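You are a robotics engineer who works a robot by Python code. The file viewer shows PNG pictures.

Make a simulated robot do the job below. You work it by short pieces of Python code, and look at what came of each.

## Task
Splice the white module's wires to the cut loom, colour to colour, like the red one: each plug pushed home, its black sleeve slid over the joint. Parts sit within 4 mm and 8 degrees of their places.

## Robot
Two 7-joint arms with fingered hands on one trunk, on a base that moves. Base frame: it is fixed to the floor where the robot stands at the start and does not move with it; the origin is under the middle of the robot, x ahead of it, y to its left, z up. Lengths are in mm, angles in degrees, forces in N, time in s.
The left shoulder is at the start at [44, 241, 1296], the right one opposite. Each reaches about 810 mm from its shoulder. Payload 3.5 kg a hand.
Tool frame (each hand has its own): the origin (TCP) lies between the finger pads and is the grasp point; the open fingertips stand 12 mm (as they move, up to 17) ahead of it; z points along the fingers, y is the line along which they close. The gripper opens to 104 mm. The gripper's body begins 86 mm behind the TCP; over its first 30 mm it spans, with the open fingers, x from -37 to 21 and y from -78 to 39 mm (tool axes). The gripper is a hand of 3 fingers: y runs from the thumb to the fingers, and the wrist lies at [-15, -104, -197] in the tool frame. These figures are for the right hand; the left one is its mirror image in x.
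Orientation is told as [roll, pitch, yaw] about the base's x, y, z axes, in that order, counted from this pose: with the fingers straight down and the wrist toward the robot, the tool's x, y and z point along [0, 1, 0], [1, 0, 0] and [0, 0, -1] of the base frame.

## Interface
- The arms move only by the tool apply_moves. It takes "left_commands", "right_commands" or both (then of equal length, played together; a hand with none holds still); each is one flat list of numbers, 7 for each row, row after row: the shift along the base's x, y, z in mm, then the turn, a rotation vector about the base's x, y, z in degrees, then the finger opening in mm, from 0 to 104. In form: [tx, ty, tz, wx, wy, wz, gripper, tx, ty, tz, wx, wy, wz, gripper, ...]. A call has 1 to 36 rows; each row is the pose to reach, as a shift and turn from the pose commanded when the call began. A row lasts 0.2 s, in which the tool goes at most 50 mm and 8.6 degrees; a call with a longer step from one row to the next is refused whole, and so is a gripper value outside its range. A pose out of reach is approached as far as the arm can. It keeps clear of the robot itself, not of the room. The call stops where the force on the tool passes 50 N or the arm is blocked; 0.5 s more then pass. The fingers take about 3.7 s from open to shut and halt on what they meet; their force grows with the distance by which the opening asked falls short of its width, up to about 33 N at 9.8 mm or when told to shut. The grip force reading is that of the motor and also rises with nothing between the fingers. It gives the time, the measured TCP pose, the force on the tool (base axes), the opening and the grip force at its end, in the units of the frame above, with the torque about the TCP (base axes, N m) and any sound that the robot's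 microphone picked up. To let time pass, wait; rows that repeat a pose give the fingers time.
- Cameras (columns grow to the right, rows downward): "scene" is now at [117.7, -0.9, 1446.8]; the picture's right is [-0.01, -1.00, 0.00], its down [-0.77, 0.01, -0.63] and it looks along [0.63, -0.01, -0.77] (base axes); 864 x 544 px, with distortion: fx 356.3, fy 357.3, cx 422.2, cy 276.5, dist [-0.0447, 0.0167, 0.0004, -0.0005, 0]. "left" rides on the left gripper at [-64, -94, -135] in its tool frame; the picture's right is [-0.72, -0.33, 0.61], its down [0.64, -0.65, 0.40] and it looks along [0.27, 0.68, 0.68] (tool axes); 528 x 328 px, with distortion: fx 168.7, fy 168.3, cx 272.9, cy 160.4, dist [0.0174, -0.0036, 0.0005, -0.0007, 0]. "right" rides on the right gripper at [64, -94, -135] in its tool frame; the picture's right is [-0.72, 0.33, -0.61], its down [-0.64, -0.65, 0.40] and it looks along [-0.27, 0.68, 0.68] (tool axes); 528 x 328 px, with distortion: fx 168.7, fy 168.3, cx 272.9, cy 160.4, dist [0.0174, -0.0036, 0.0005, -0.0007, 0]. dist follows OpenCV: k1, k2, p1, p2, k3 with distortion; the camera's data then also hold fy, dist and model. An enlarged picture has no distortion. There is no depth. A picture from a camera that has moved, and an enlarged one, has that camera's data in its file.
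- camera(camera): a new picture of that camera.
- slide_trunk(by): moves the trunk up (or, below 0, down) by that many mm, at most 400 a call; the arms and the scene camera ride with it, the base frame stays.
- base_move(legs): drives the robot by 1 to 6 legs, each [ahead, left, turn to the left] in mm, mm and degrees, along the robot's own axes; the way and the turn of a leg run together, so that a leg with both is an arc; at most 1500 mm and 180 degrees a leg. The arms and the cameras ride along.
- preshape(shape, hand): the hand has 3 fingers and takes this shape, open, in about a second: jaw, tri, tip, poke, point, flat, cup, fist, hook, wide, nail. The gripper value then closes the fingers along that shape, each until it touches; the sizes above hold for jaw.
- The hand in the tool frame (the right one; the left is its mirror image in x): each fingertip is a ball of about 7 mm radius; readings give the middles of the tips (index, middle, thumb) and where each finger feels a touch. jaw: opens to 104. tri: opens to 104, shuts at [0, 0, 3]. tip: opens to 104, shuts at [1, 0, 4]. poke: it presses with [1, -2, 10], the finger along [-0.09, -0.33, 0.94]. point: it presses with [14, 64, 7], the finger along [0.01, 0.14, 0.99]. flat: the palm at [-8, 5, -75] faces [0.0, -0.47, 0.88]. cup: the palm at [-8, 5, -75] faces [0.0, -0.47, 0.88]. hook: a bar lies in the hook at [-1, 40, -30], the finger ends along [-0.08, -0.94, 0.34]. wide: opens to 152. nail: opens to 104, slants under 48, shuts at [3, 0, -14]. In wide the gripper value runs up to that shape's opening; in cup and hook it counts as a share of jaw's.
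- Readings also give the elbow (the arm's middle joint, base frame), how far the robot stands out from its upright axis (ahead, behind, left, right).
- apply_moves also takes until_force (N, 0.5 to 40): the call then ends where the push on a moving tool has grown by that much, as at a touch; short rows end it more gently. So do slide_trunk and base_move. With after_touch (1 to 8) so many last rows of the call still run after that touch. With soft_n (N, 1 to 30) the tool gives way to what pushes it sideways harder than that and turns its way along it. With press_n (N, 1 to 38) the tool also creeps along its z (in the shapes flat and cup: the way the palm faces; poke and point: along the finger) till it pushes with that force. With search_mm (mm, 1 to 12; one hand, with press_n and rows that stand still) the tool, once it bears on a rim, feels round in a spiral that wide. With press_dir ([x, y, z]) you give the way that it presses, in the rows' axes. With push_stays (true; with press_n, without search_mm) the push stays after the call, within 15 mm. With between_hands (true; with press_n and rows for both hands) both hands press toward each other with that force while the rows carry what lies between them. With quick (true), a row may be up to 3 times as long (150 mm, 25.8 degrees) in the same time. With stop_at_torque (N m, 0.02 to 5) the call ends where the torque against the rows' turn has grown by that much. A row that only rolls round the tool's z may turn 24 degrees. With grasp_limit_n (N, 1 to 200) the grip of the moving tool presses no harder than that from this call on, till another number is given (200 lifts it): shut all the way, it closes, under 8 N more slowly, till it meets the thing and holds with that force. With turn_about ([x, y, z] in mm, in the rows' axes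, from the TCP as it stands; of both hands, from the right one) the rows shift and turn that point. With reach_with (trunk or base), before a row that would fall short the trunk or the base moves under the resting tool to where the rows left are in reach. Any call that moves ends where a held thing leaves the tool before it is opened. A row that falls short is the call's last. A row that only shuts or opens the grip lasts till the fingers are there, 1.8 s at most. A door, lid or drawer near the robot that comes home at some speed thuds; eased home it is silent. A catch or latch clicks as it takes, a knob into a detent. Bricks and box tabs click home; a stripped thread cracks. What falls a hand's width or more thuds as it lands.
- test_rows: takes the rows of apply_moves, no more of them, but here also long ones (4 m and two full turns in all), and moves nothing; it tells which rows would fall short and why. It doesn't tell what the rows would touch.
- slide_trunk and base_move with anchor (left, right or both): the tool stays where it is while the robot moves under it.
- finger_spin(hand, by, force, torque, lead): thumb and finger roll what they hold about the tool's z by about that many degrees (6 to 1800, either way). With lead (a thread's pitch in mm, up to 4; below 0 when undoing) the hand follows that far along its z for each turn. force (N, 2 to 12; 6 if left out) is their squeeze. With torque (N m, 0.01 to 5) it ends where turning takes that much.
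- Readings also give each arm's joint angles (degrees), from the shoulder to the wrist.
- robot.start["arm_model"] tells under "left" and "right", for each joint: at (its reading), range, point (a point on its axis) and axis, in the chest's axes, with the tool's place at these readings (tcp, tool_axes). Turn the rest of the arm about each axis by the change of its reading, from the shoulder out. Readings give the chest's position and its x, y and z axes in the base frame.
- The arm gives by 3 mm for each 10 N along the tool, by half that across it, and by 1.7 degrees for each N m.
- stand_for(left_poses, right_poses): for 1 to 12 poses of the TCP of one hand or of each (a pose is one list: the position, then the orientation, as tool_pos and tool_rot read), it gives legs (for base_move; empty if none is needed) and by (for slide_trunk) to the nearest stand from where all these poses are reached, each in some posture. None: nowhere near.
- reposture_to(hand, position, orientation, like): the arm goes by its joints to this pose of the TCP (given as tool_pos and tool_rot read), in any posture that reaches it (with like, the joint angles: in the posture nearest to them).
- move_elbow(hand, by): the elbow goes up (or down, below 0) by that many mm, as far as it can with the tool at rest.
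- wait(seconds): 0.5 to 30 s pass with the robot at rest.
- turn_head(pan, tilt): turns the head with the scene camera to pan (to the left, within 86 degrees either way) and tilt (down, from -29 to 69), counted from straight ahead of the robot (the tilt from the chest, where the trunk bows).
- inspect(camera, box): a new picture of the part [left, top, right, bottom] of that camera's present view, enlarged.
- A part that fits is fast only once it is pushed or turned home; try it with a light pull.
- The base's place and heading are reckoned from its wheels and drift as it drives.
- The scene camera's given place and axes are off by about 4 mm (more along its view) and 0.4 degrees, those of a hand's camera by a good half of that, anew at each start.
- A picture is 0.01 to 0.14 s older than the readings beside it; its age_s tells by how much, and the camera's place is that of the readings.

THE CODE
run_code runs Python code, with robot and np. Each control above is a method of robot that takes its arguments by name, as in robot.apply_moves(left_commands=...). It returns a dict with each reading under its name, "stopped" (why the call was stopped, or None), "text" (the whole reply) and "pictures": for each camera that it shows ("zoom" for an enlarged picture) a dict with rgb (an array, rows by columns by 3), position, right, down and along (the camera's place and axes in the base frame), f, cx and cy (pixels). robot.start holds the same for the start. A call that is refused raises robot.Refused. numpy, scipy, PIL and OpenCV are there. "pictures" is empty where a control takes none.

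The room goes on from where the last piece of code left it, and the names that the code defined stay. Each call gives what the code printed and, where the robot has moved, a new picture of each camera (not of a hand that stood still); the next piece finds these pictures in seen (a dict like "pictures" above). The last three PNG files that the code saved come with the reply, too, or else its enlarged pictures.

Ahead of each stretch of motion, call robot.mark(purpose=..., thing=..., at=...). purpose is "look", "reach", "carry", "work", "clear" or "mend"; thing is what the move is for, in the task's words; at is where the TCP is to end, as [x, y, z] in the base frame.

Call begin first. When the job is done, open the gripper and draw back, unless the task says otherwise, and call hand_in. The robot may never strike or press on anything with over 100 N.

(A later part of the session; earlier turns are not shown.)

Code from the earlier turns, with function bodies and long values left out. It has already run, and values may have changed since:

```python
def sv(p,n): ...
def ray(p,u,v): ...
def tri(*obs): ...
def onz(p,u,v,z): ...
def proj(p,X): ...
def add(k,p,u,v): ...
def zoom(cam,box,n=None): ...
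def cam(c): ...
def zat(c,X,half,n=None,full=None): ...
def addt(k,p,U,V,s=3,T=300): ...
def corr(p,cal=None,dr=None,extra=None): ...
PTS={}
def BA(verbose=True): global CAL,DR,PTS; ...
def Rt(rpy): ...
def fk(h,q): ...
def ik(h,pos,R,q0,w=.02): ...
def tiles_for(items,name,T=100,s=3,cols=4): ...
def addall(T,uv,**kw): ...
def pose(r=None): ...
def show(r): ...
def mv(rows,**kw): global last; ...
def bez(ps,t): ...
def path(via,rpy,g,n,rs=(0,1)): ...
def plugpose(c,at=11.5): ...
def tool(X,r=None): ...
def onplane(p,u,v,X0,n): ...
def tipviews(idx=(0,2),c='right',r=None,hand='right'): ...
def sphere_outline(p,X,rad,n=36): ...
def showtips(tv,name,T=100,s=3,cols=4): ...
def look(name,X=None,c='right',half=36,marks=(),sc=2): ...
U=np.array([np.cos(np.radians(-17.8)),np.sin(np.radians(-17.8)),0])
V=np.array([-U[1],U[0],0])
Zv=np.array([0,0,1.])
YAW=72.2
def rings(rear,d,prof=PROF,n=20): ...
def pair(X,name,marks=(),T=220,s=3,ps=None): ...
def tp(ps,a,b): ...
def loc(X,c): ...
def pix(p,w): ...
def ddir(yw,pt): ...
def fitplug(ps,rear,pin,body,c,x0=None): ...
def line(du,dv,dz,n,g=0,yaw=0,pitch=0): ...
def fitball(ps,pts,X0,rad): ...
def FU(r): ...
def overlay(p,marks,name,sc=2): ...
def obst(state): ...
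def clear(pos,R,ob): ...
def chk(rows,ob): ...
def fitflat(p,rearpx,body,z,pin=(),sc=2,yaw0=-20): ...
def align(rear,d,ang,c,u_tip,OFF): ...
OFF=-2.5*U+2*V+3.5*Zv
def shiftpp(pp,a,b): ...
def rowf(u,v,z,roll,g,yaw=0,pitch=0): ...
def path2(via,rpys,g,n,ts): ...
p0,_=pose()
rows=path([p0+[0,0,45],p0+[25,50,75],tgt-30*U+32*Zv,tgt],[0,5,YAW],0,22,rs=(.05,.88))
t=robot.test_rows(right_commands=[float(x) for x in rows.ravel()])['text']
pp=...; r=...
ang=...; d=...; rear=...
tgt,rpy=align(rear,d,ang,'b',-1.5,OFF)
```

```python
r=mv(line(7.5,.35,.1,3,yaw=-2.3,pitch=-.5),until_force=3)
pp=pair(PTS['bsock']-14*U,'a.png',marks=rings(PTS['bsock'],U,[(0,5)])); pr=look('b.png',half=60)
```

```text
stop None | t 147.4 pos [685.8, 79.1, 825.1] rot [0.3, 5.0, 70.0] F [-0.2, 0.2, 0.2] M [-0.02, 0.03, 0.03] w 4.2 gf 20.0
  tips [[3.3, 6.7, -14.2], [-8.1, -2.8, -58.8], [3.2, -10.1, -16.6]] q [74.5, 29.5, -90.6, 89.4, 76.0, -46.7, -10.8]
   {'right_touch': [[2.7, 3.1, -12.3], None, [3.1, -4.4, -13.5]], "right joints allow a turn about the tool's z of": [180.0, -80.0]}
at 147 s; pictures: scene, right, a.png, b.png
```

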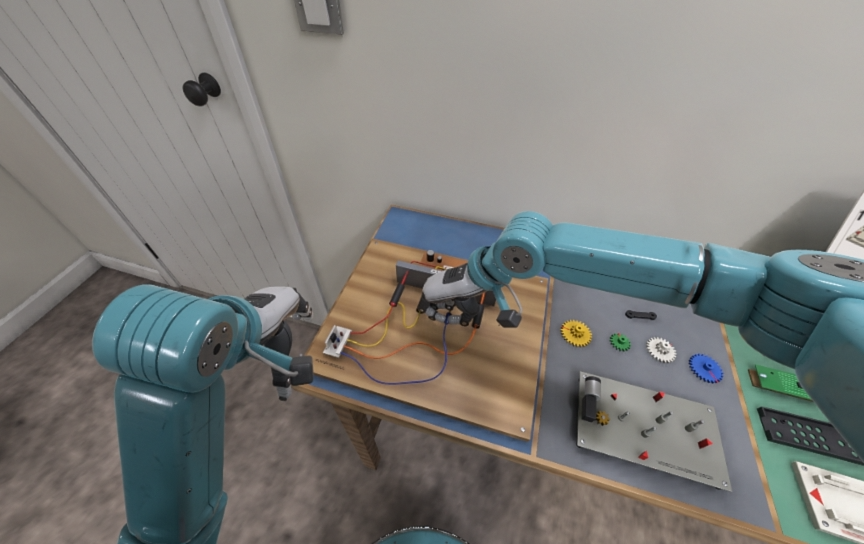

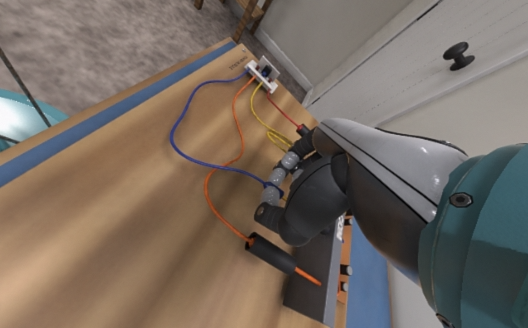

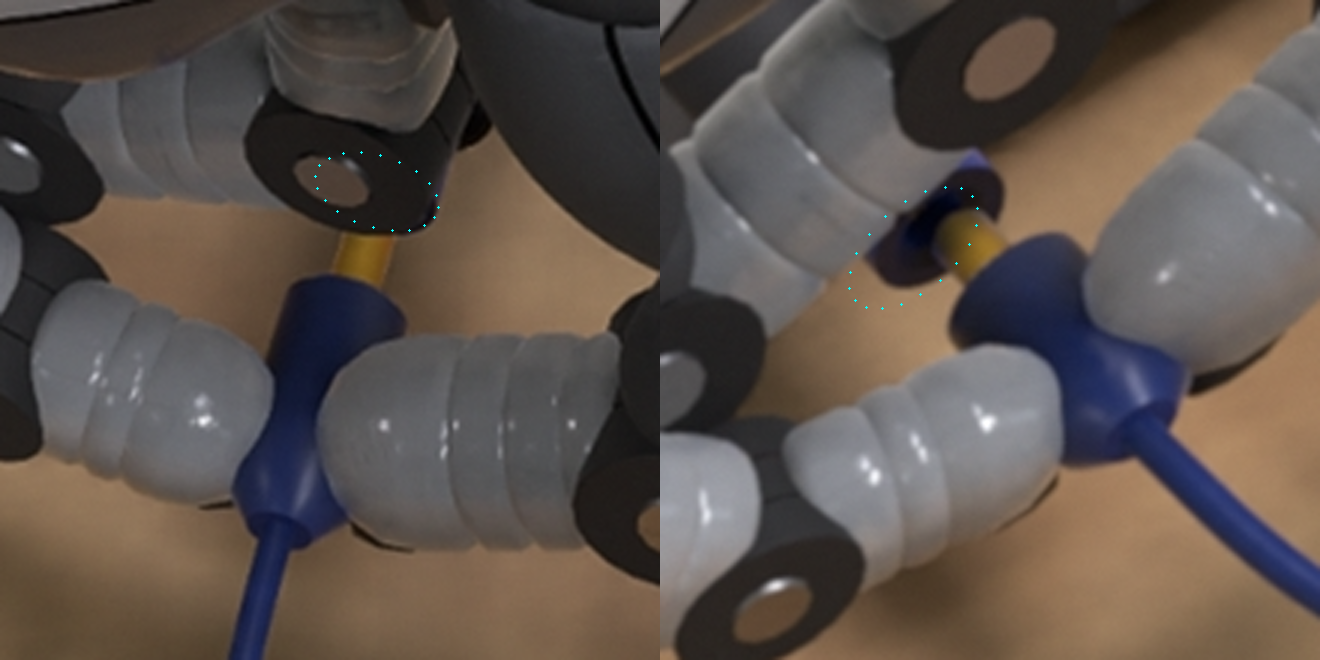

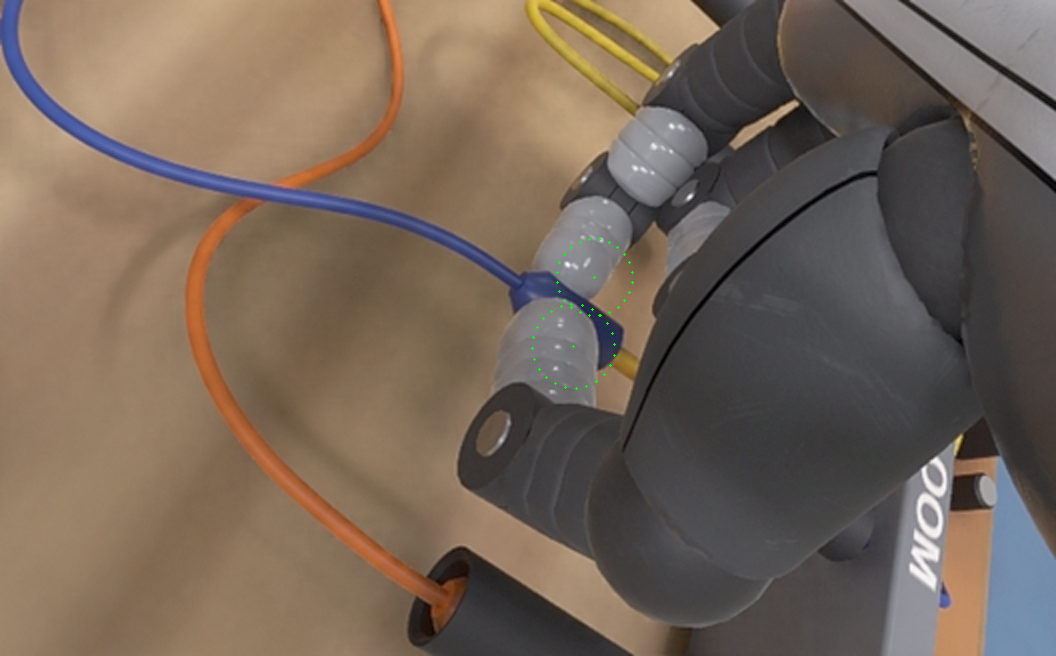

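```python
shiftpp(pp,(-1,4.5),(23,-22))
rear,d,ang=fitplug(pp,[(279,531),(1145,426)],[[(333,268),(342,238),(394,245),(384,282)],[(934,250),(960,279),(978,214),(1003,238),(943,222)]],[[(289,295),(270,350),(234,490),(406,323),(340,276)],[(1187,372),(1072,465),(952,330),(1060,233),(1084,258)]],'b')
tip=loc(rear+31.7*d,'b'); mid=loc(rear+24*d,'b')
if abs(tip[1])<1.3 and abs(tip[2])<1.3:
    dv=-mid[1]; dz=.1-mid[2]
    robot.mark(purpose='work',thing='blue plug',at=[float(x) for x in pose()[0]+12*U])
    rows=[line(u,dv-.13*max(0,u-4),dz,1)[0] for u in np.linspace(1,14,11)]
    r=mv(rows,until_force=11); print(FU(r))
    pp=pair(PTS['bsock']-10*U,'a.png',marks=rings(PTS['bsock'],U,[(0,5)])); pr=look('b.png',half=60)
```

```text
rear [-32.7   -0.88   0.29] [0.32, 0.32]
res [ 0.42  1.1   0.98  1.05  0.07  0.45 -0.49 -0.02 -1.71 -0.75  0.18 -1.84 -0.26 -0.22 -0.63  0.1   0.33 -0.06 -0.36  0.41 -2.01 -0.66 -1.55]
rear [-32.41  -0.84   0.  ] tip [-0.91 -0.62  0.03] yaw,pitch [0.41 0.05]
stop stopped in row 11 (right hand): the force on the tool changed by as much as was asked; the commanded pose now lies on the row's line, as far along as the tool got | t 150.2 pos [694.8, 77.3, 825.2] rot [0.3, 5.0, 70.2] F [1.9, 0.0, 0.2] M [0.01, 0.04, 0.05] w 4.1 gf 20.4
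  tips [[3.3, 6.7, -14.2], [-8.1, -2.8, -58.8], [3.0, -9.3, -14.7]] q [74.4, 28.8, -89.9, 86.8, 78.0, -47.1, -13.7]
   {'right_touch': [[1.5, 2.7, -10.9], None, [2.7, -5.4, -13.4]], "right joints allow a turn about the tool's z of": [180.0, -70.0], 'stopped in row 11 (right hand)': "the force on the tool changed by as much as was asked; the commanded pose now lies on the row's line, as far along as the tool got"}
[1.81 0.58 0.2 ]
at 150 s; pictures: scene, right, a.png, b.png
```

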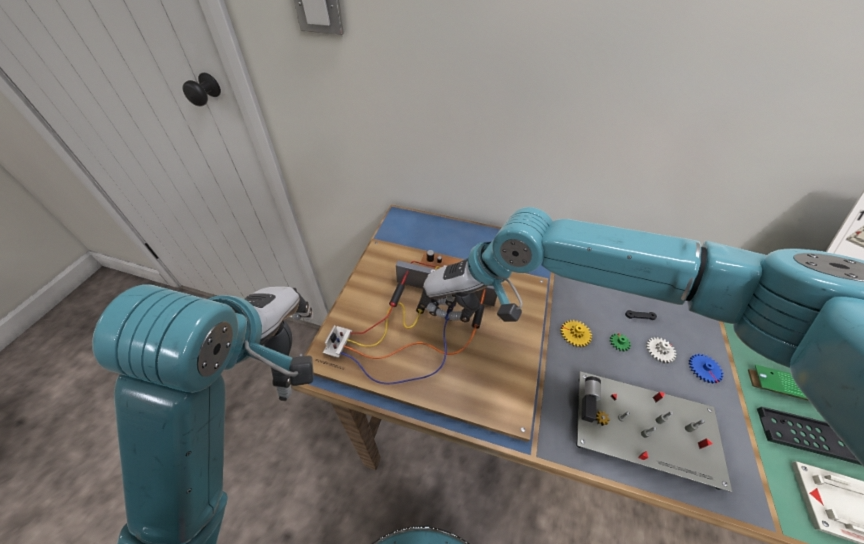

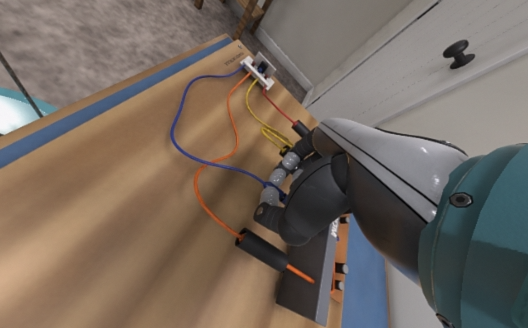

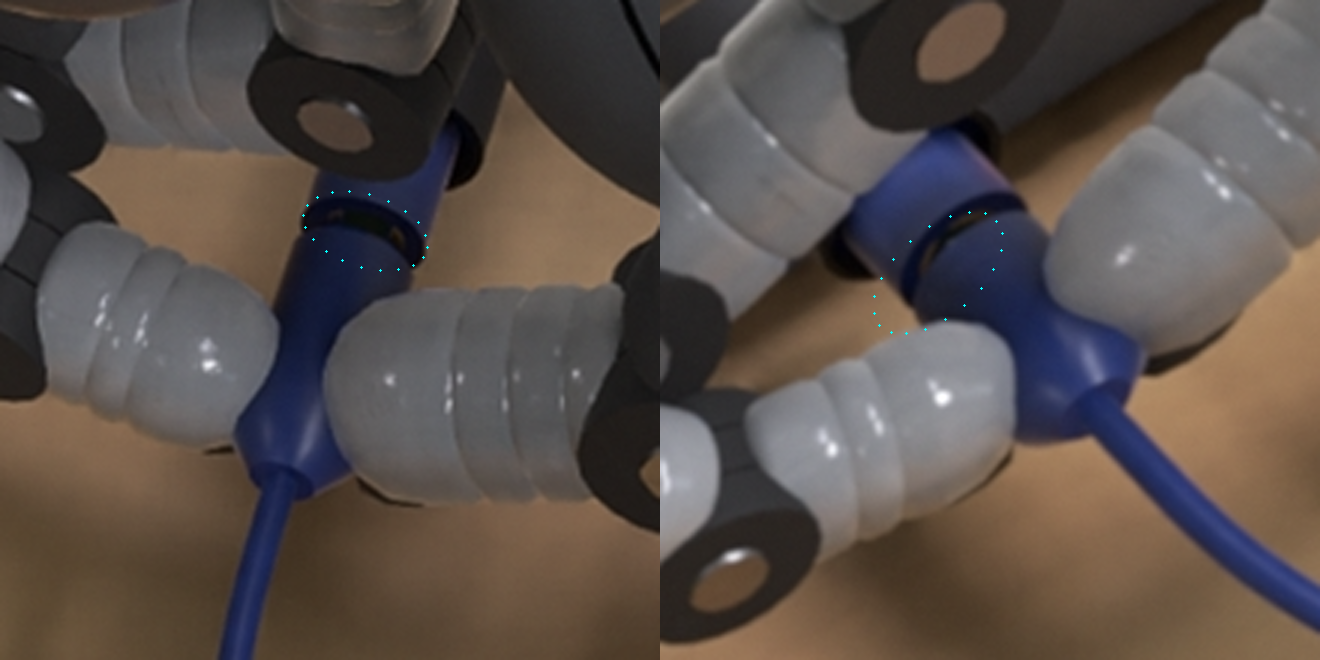

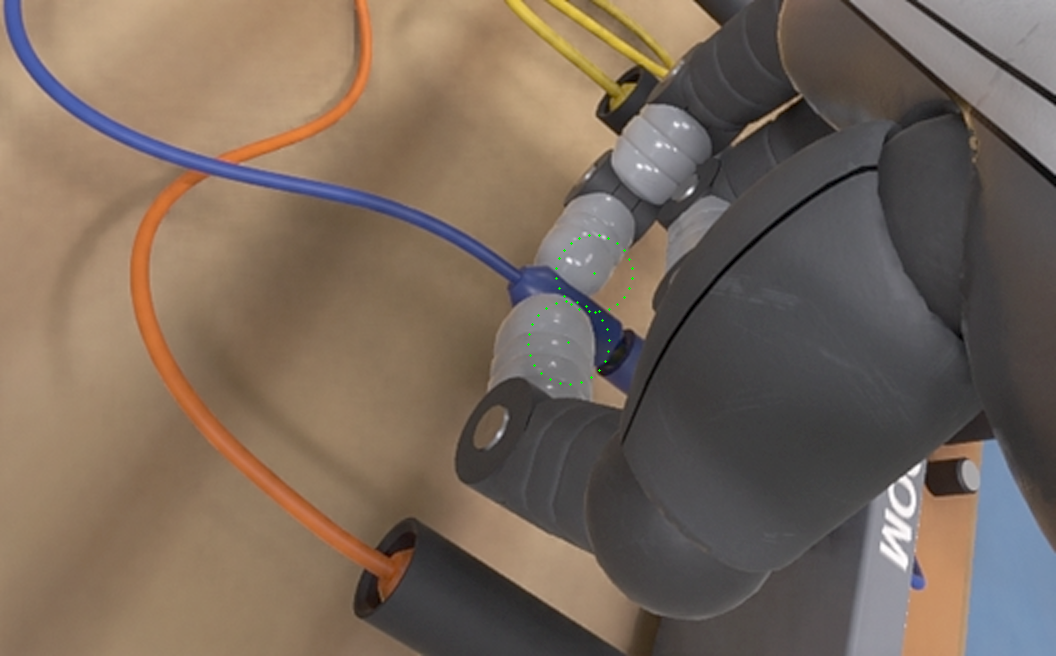

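```python
shiftpp(pp,(-2,6),(24,-22))
rr=loc(tp(pp,(281,482),(1100,403))[0],'b'); print(rr)
dv=float(np.clip(-rr[1]*.6,-.8,.8)); dz=float(np.clip((.2-rr[2])*.6,-.8,.8))
rows=[line(u,dv-.11*u,dz,1)[0] for u in (2,4,6,7.5,9,10,11,11.8)]
r=mv(rows,until_force=22); print(FU(r))
pp=pair(PTS['bsock']-10*U,'a.png',marks=rings(PTS['bsock'],U,[(0,5)])); pr=look('b.png',half=40)
```

```text
[-24.11   0.25   0.18]
stop None | t 152.1 pos [697.0, 75.7, 824.6] rot [0.5, 5.0, 70.5] F [-11.4, 5.9, -0.6] M [-0.09, -0.14, 0.05] w 4.1 gf 20.1
  tips [[3.3, 6.7, -14.2], [-8.1, -2.8, -58.8], [4.0, -9.7, -15.3]] q [74.3, 28.5, -89.5, 85.7, 79.0, -47.2, -15.1]
   {'right_touch': [[2.5, 3.5, -10.8], None, [2.8, -6.7, -13.8]], "right joints allow a turn about the tool's z of": [170.0, -70.0], 'heard': 'snap'}
[-12.66   2.13  -0.6 ]
at 152 s; pictures: scene, a.png, b.png
```

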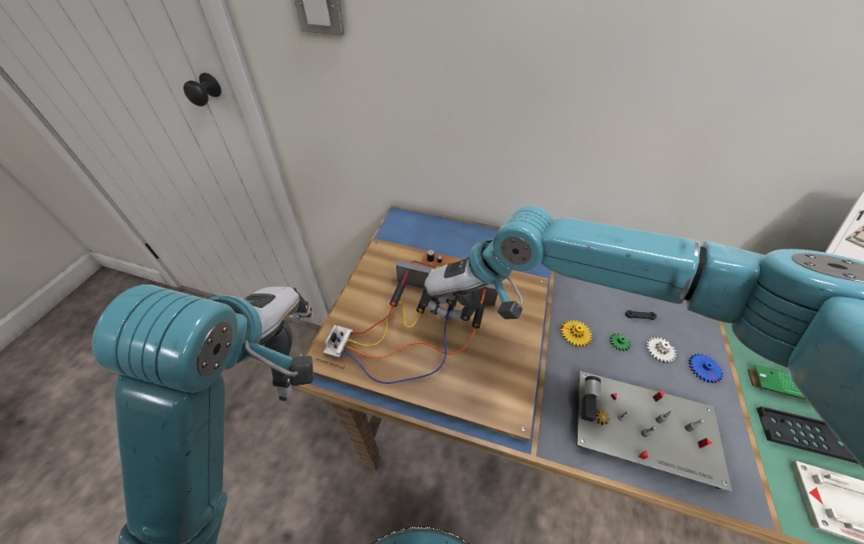

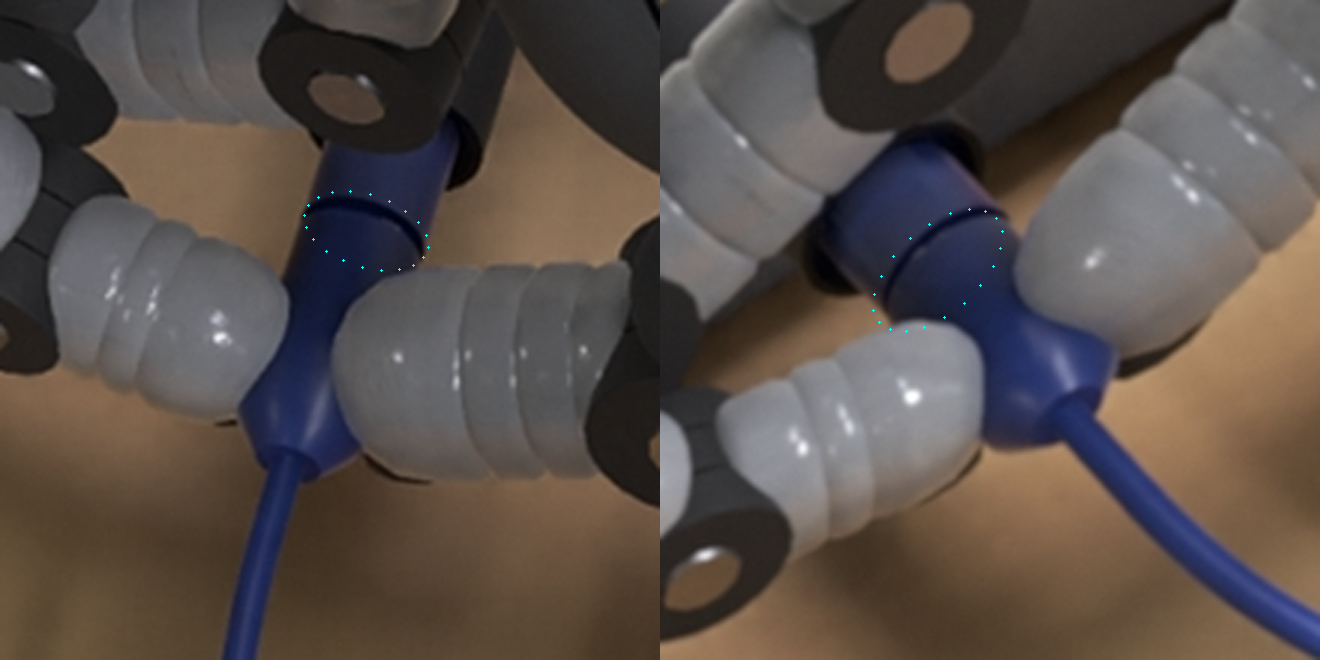

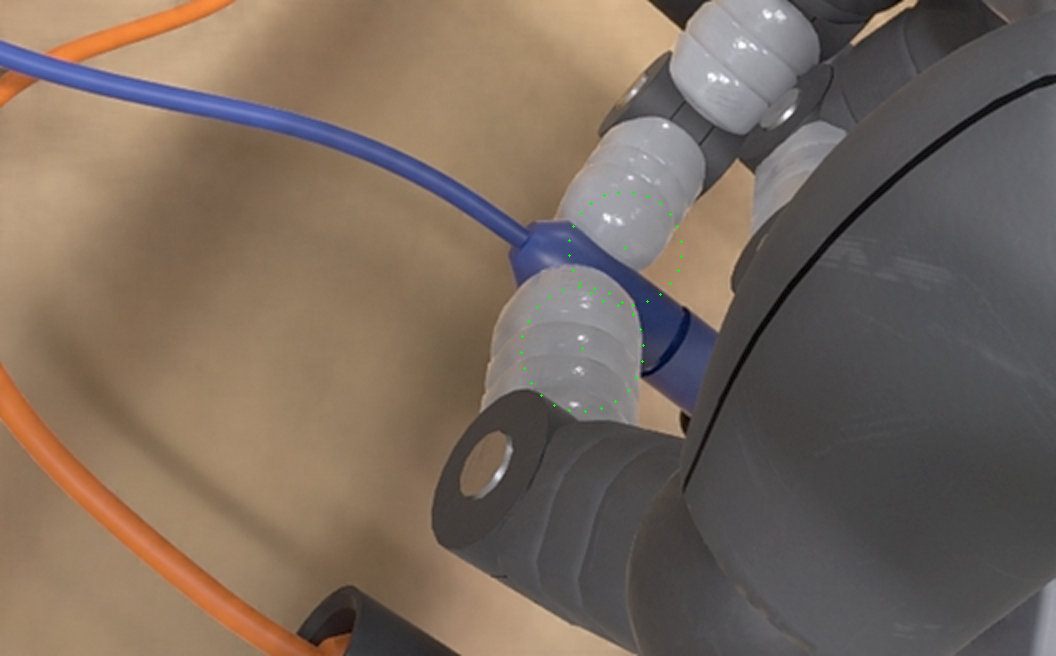

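```python
r=mv(line(2.8,-.2,0,2)); print(FU(r))
pp=pair(PTS['bsock']-10*U,'c.png',marks=rings(PTS['bsock'],U,[(0,5)]))
rows=line(-13,1.9,0,4); r=mv(rows+[rows[-1]]*2); print(FU(r))
pp=pair(PTS['bsock']-10*U,'a.png',marks=rings(PTS['bsock'],U,[(0,5)])); pr=look('b.png',half=70); print(loc(pose()[0],'b'))
```

```text
stop None | t 152.6 pos [698.4, 77.4, 825.5] rot [0.5, 5.1, 70.5] F [-15.6, 7.9, -0.2] M [-0.13, -0.18, 0.05] w 4.1 gf 19.8
  tips [[3.3, 6.7, -14.2], [-8.1, -2.8, -58.8], [4.0, -9.7, -15.3]] q [74.3, 28.4, -89.4, 85.2, 79.3, -47.3, -15.6]
   {'right_touch': [[1.8, 2.9, -11.7], None, [4.5, -5.8, -14.2]], "right joints allow a turn about the tool's z of": [170.0, -60.0]}
[-17.27   2.75  -0.2 ]
stop None | t 153.8 pos [696.7, 76.6, 825.8] rot [-0.1, 5.1, 69.9] F [2.0, 0.8, -0.2] M [-0.02, 0.05, 0.02] w 4.2 gf 19.8
  tips [[3.3, 6.7, -14.2], [-8.1, -2.8, -58.8], [3.4, -10.2, -15.1]] q [74.2, 28.9, -89.5, 86.9, 77.4, -47.2, -13.3]
   {'left_mean force': [-0.57, 0.16, 0.16], 'right_mean force': [2.56, 0.89, 0.31], 'right_touch': [[1.8, 3.2, -11.5], None, [2.1, -5.7, -14.1]], "right joints allow a turn about the tool's z of": [180.0, -70.0]}
[2.17 1.63 0.31]
[ -6.92  -2.59 -13.93]
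at 154 s; pictures: scene, c.png, a.png, b.png
```

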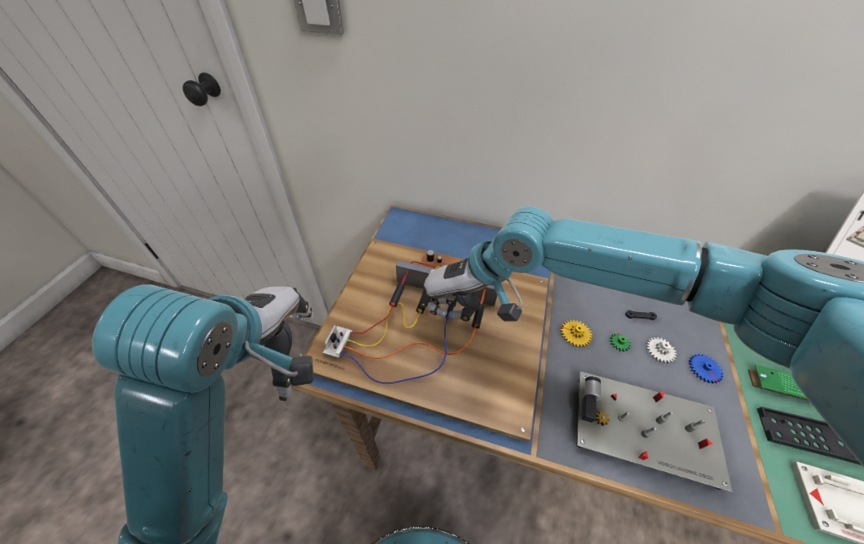

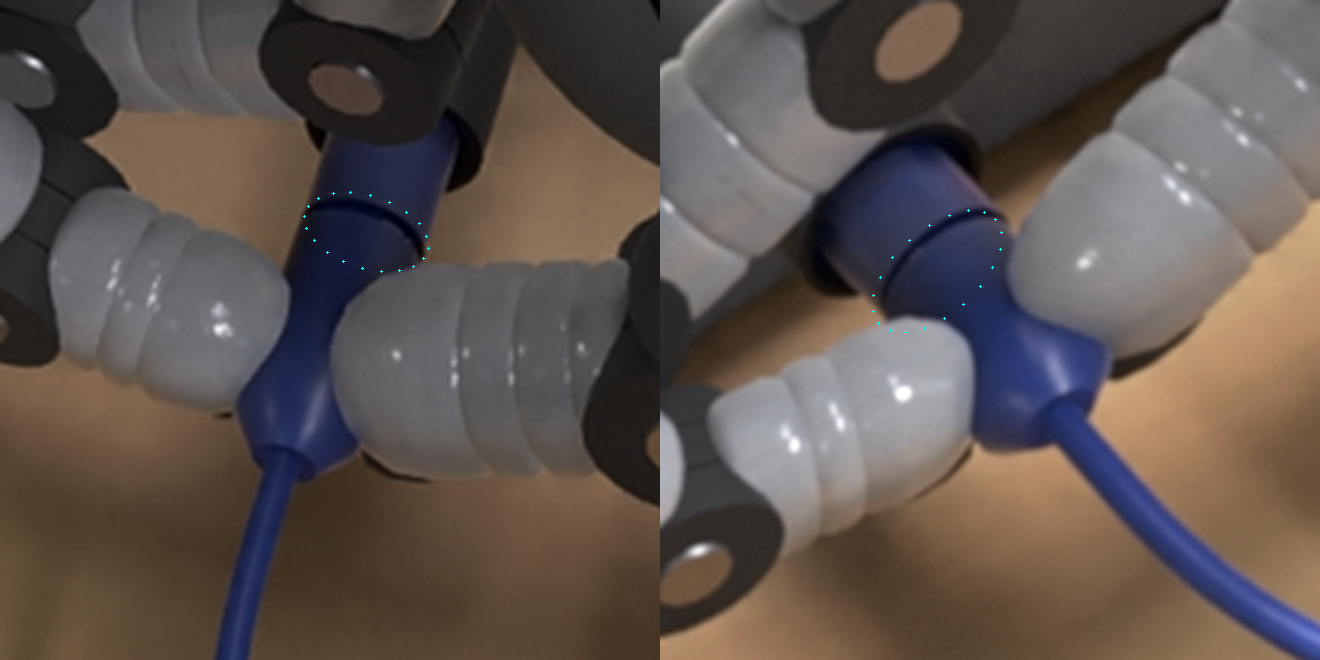

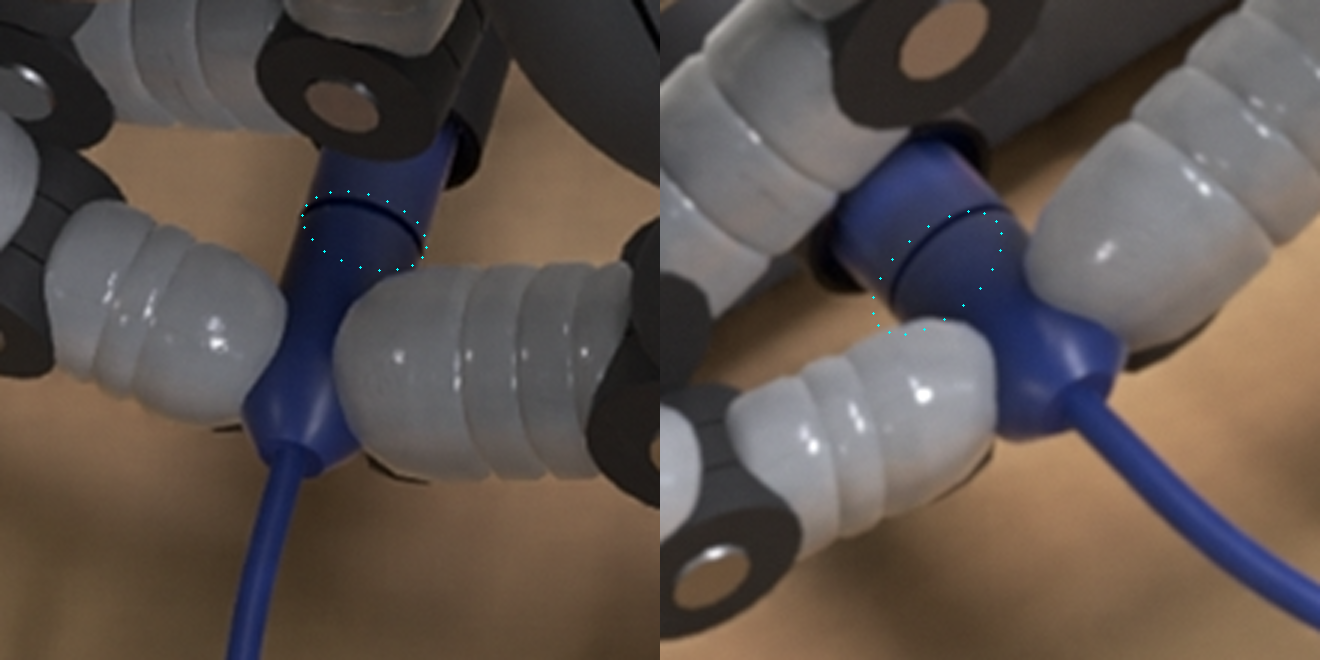

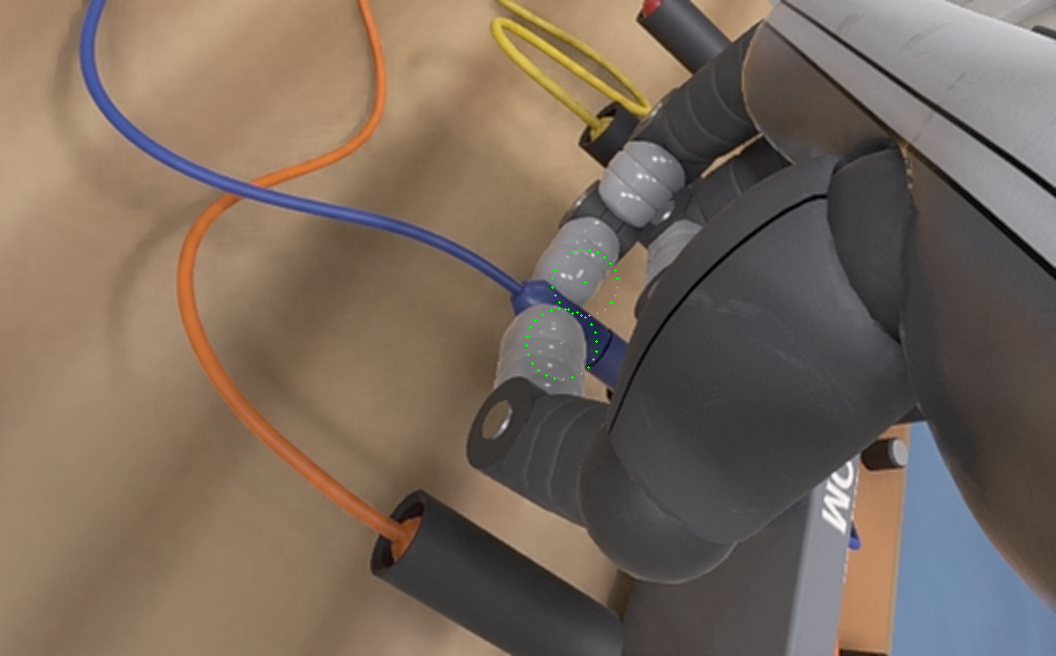

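```python
fin=PTS['bsock']+24.5*U-1.8*V+.8*Zv
robot.mark(purpose='reach',thing='black sleeve of the blue wire',at=[float(x) for x in fin])
r=mv(line(.8,-.7,0,1,g=15)*3); print(FU(r))
if r['right_width']>11.5 and r['right_finger_force']<2:
    p0,_=pose(); top=fin+27*Zv
    r=mv(path([p0+22*Zv,p0+38*Zv,top],[0,0,YAW],15,8,rs=(.3,1)))
    pp=pair(PTS['bsock']-5*U,'c.png')
    if not r['stopped']:
        last=robot.preshape(shape='tip',hand='right'); show(last)
        r=mv([[0,0,0,0,0,0,24]]*2)
        if r['right_width']<30:
            p0,_=pose(); r=mv(path([fin],[0,0,YAW],24,6),until_force=4)
            pp=pair(PTS['bsock']+8*U,'a.png',marks=rings(PTS['bsock'],U,[(0,5)]),T=320,s=2); pr=look('b.png',half=50); print(loc(pose()[0],'b'))
```

```text
stop None | t 154.9 pos [695.3, 76.3, 825.3] rot [0.0, 5.1, 69.9] F [-0.4, -1.8, -0.2] M [0.03, 0.02, 0.01] w 14.7 gf 0.0
  tips [[2.6, 13.8, -14.2], [-7.9, -2.9, -57.3], [3.2, -15.5, -15.2]] q [74.2, 28.9, -89.5, 86.8, 77.4, -47.1, -13.4]
   {'left_mean force': [0.1, 0.25, 0.06], 'right_mean force': [0.35, 0.19, 0.69], 'right_touch': [[1.6, 43.2, -21.5], None, None], "right joints allow a turn about the tool's z of": [180.0, -70.0]}
[0.28 0.29 0.69]
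stop None | t 156.9 pos [726.5, 67.1, 867.0] rot [0.0, -0.1, 72.3] F [0.1, 0.6, -0.3] M [-0.05, 0.0, 0.0] w 15.5 gf 0.1
  tips [[3.0, 14.2, -13.0], [-9.4, -4.2, -48.9], [3.2, -15.5, -15.2]] q [75.6, 30.8, -83.6, 83.5, 87.6, -48.8, -26.2]
   {"right joints allow a turn about the tool's z of": [180.0, -60.0]}
stop None | t 157.8 pos [726.2, 67.5, 866.9] rot [0.0, -0.1, 72.3] F [-0.2, -0.2, -0.7] M [0.01, -0.02, 0.04] w 95.7 gf 0.1
  tips [[0.2, 56.4, 2.9], [-9.4, -4.2, -48.9], [0.9, -57.2, 1.5]] q [75.6, 30.8, -83.7, 83.6, 87.5, -48.7, -26.0]
stop None | t 160.1 pos [726.3, 67.4, 866.9] rot [0.0, -0.1, 72.3] F [-0.1, -0.1, -0.1] M [-0.01, 0.0, -0.04] w 26.0 gf 0.2
  tips [[1.4, 17.7, 2.6], [-8.0, -3.4, -48.0], [0.0, -19.6, 2.9]] q [75.6, 30.8, -83.7, 83.6, 87.5, -48.7, -26.0]
   {'left_mean force': [-0.22, 0.13, -0.03], 'right_mean force': [-0.03, 0.03, 0.11], "right joints allow a turn about the tool's z of": [180.0, -60.0]}
stop None | t 161.8 pos [728.5, 68.2, 841.0] rot [0.0, -0.1, 72.3] F [0.5, -0.2, 0.0] M [0.02, -0.01, 0.0] w 26.8 gf 0.1
  tips [[1.4, 17.7, 2.6], [-8.0, -3.4, -48.0], [0.0, -19.6, 2.9]] q [73.9, 29.4, -85.4, 80.3, 88.0, -45.8, -28.7]
   {"right joints allow a turn about the tool's z of": [180.0, -60.0]}
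[25.93 -0.87  1.27]
at 162 s; pictures: scene, right, c.png, a.png, b.png
```

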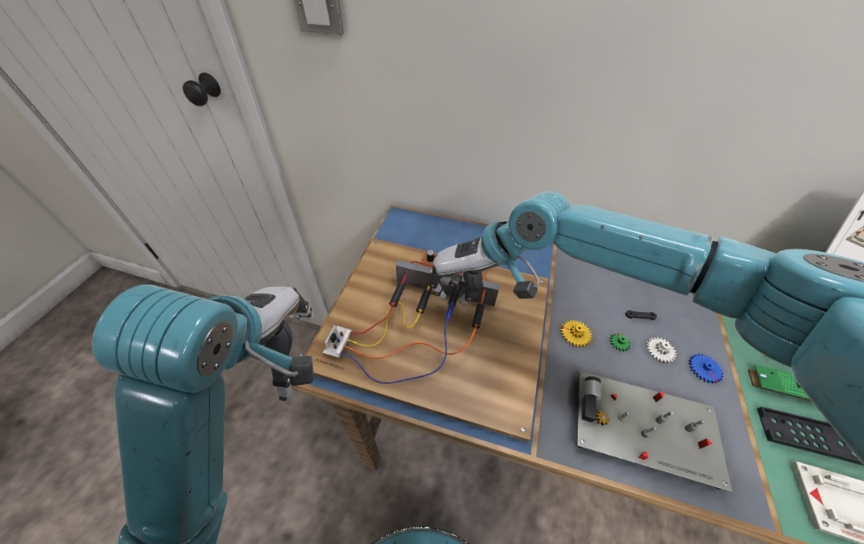

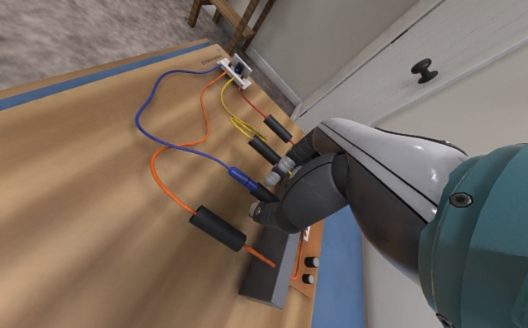

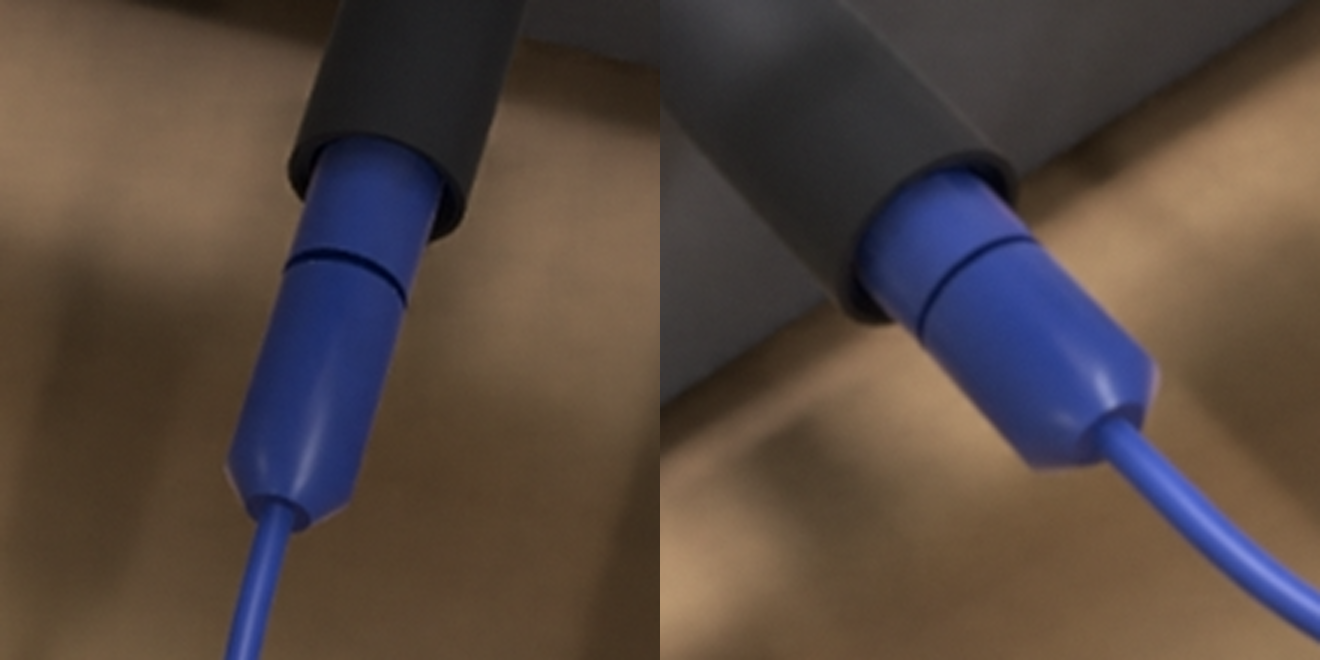

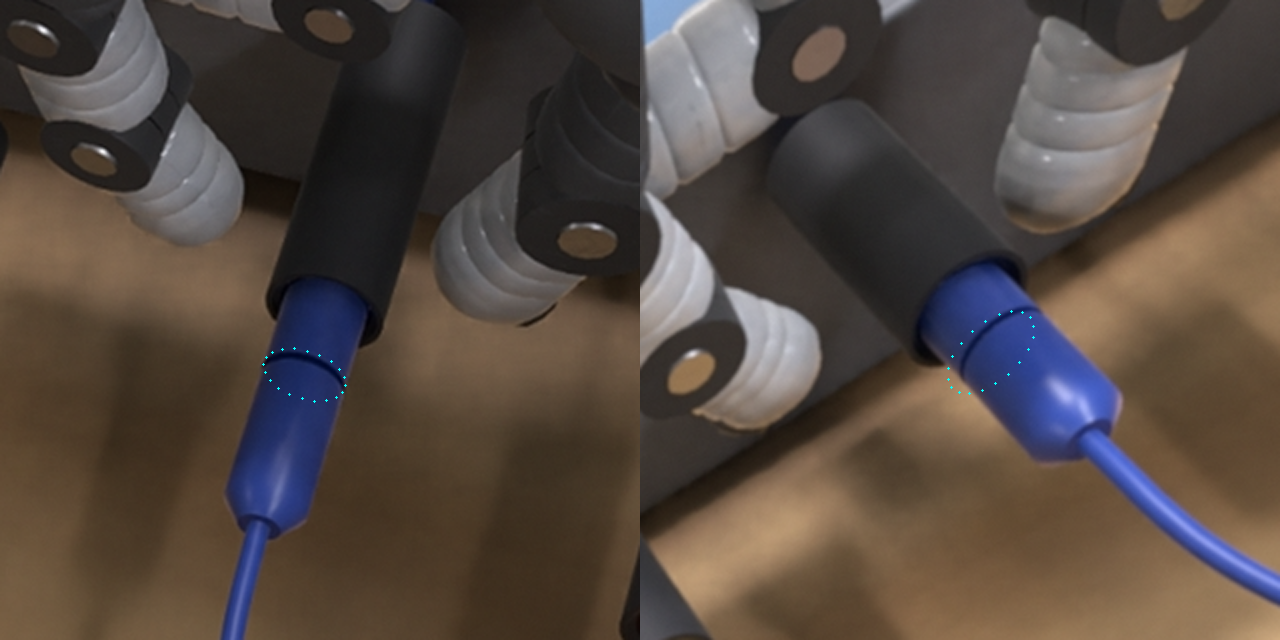

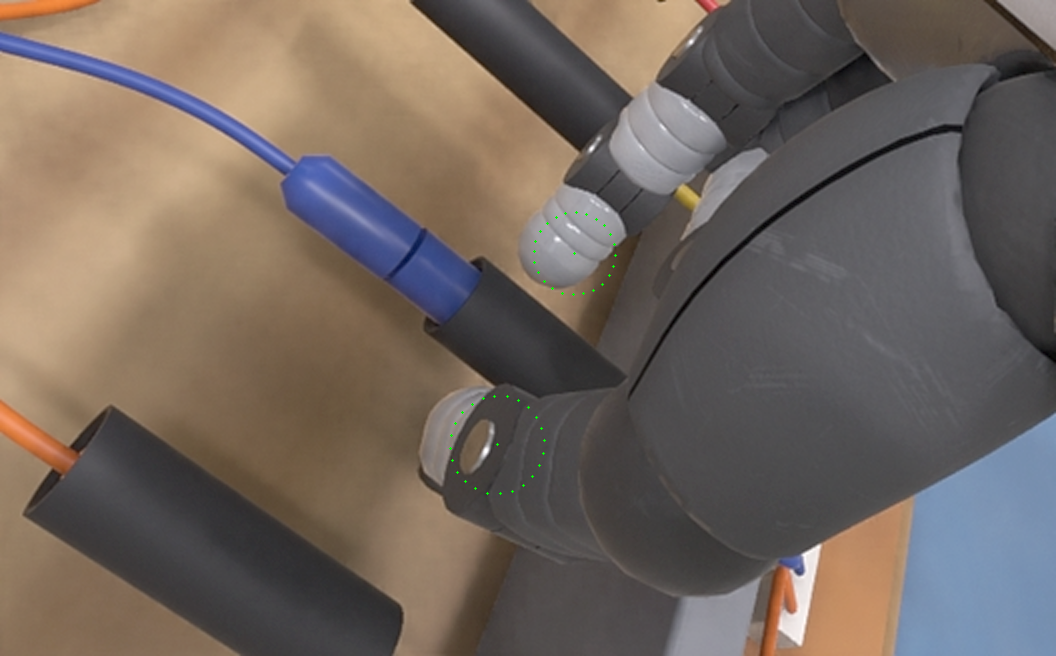

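```python
shiftpp(pp,(-1,4),(13,-8))
B=[]
for nm,sg,pts in (('index',1,[[(244,192),(238,218),(218,238),(190,245),(160,238),(236,165)],[(821,358),(813,328),(790,305),(812,392),(785,420)]]),('thumb',-1,[[(433,258),(440,228),(441,290),(466,316),(498,324)],[(996,180),(1002,210),(1022,229),(1048,233),(1080,224)]])):
    x,f=fitball(pp,pts,PTS['bsock']+22*U+sg*20*V,7); B.append(loc(x[:3],'b')); print(nm,B[-1],x[3],f.std())
m=np.mean(B,0); print(m)
dv=float(np.clip(.2-m[1],-2,2)); dz=float(np.clip(-.2-m[2],-2.5,2.5))
r=mv(line(0,dv,dz,1,g=0)*3,grasp_limit_n=10); print(FU(r))
robot.mark(purpose='work',thing='black sleeve of the blue wire',at=[float(x) for x in pose()[0]-31.8*U])
r=mv(line(-31.8,0,0,9),until_force=6); print(FU(r))
pp=pair(PTS['bsock']-0*U,'a.png',marks=rings(PTS['bsock'],U,[(-22.5,7),(22,7)]),T=320,s=2)
pr=look('b.png',half=70); print(loc(pose()[0],'b'))
```

```text
index [23.64 20.63 -1.47] 7.094533138915489 0.3677679958881947
thumb [ 24.23 -17.83  -0.8 ] 7.644543992010674 0.07293311282903055
[23.94  1.4  -1.13]
stop None | t 162.9 pos [726.6, 67.3, 842.9] rot [-0.1, -0.1, 72.3] F [0.5, -0.3, -0.4] M [0.0, -0.02, 0.02] w 9.8 gf 10.0
  tips [[1.6, 11.2, 3.7], [-8.4, -2.9, -49.3], [-0.1, -13.0, 3.2]] q [73.9, 29.7, -85.4, 80.8, 87.9, -45.9, -28.4]
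   {'left_mean force': [-0.16, -0.07, -0.12], 'right_mean force': [-0.03, -0.11, 0.13], 'right_touch': [[0.4, 6.2, 4.0], None, [-0.4, -8.3, 3.7]], "right joints allow a turn about the tool's z of": [180.0, -60.0]}
[ 0.01 -0.11  0.13]
stop None | t 165.1 pos [697.1, 76.4, 842.9] rot [-0.1, -0.1, 72.3] F [0.2, 1.4, 2.0] M [0.02, -0.03, -0.05] w 8.8 gf 10.8
  tips [[1.6, 11.2, 3.7], [-7.5, -2.4, -58.8], [-0.1, -13.0, 3.2]] q [73.4, 32.1, -86.9, 89.4, 81.5, -44.6, -19.4]
   {'right_touch': [[0.7, 7.0, 5.2], None, [0.1, -8.2, 5.2]], "right joints allow a turn about the tool's z of": [200.0, -80.0]}
[-0.24  1.39  2.  ]
[-6.48 -2.66  3.17]
at 165 s; pictures: scene, right, a.png, b.png
```

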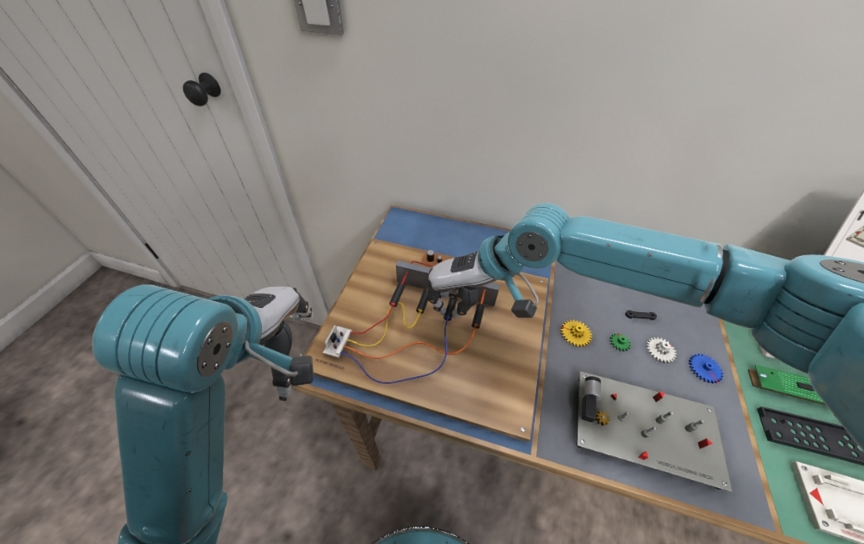

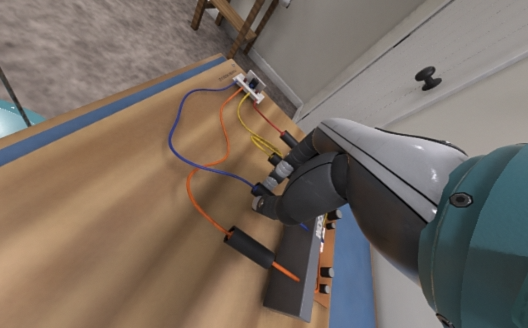

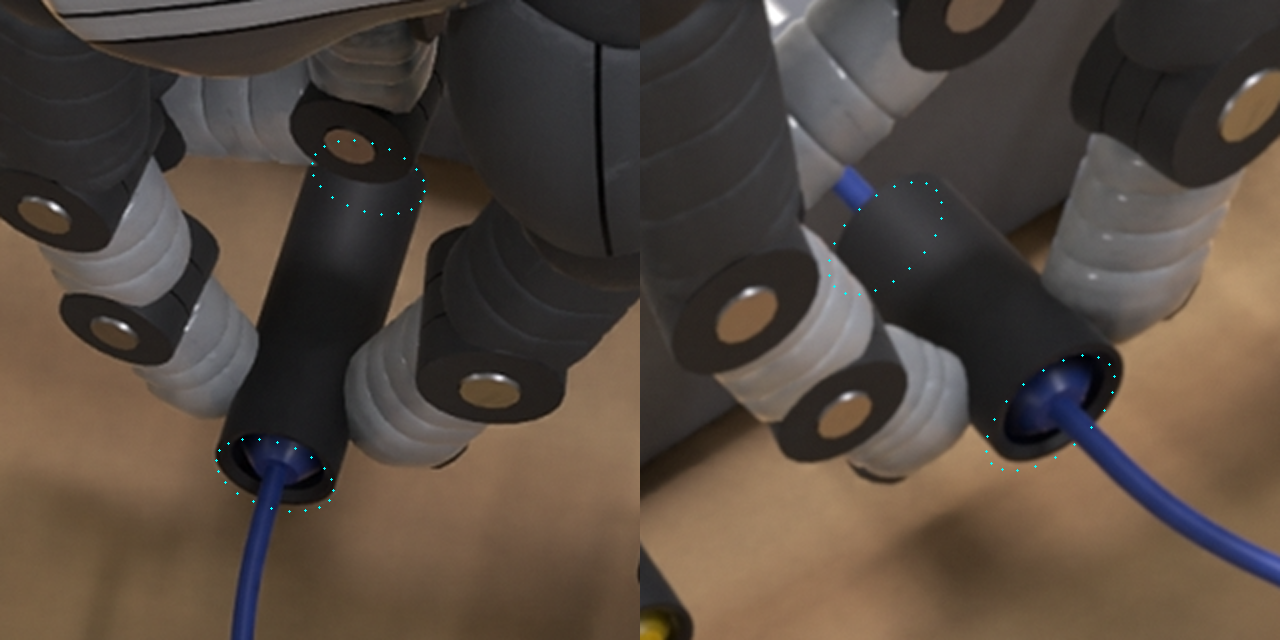

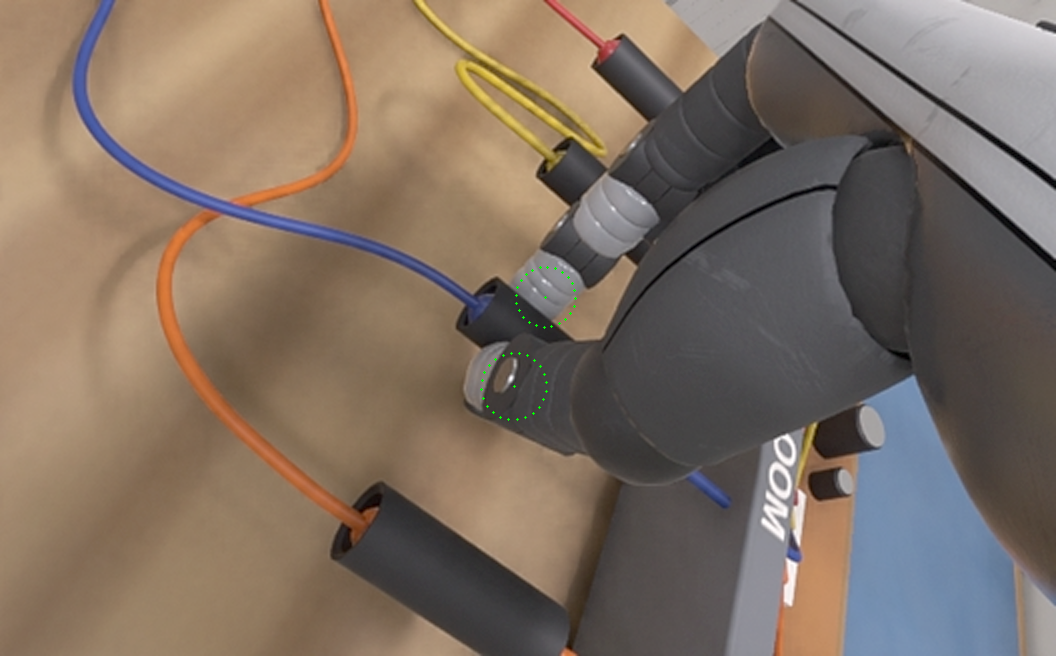

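```python
end=np.array([615,-35,975.])
robot.mark(purpose='clear',thing='black sleeve of the blue wire',at=[float(x) for x in end])
r=mv([[0,0,0,0,0,0,23]])
if r['right_width']>18 and r['right_finger_force']<2:
    p0,_=pose(); rows=path([p0+70*Zv,p0+[-10,-10,115],end],[0,0,40],23,14,rs=(.25,1)); rows[4:,6]=70
    t=robot.test_rows(right_commands=[float(x) for x in rows.ravel()])['text']; print(t)
    if t.startswith('every'): r=mv(rows)
p=zoom('scene',[370,245,515,345]); overlay(p,sum([rings(PTS[c+'sock'],U,[(-22.5,7),(22,7)]) for c in 'rybo'],[]),'a.png')
zoom('scene',[300,230,560,445],'b.png'); p=zoom('left',[300,15,450,125]); overlay(p,[],'c.png')
```

```text
stop None | t 166.7 pos [697.3, 76.2, 842.5] rot [0.0, -0.1, 72.3] F [0.2, 0.0, -0.1] M [0.02, 0.04, 0.01] w 23.4 gf 0.1
  tips [[-0.5, 18.7, 4.3], [-8.3, -4.5, -50.2], [0.5, -20.4, 3.0]] q [73.4, 32.1, -86.9, 89.3, 81.5, -44.6, -19.6]
   {'left_mean force': [0.05, -0.08, -0.16], 'right_mean force': [0.16, 0.03, 0.19], "right joints allow a turn about the tool's z of": [200.0, -80.0]}
every row is in reach
right fingertips at the last pose, as now bent (base frame): [[629.0, -22.0, 970.0], [617.0, -44.0, 1024.0], [599.0, -47.0, 971.0]]
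stop None | t 170.0 pos [613.6, -35.1, 973.3] rot [0.2, -0.1, 39.9] F [0.3, 0.2, -0.3] M [0.0, 0.03, 0.03] w 71.7 gf 0.0
  tips [[0.9, 41.7, 3.6], [-9.2, -3.8, -47.0], [0.1, -42.3, 2.7]] q [81.7, 63.0, -80.2, 134.1, 61.5, -60.4, 35.7]
   {"right joints allow a turn about the tool's z of": [120.0, -210.0]}
at 170 s; pictures: scene, right, a.png, b.png, c.png
```

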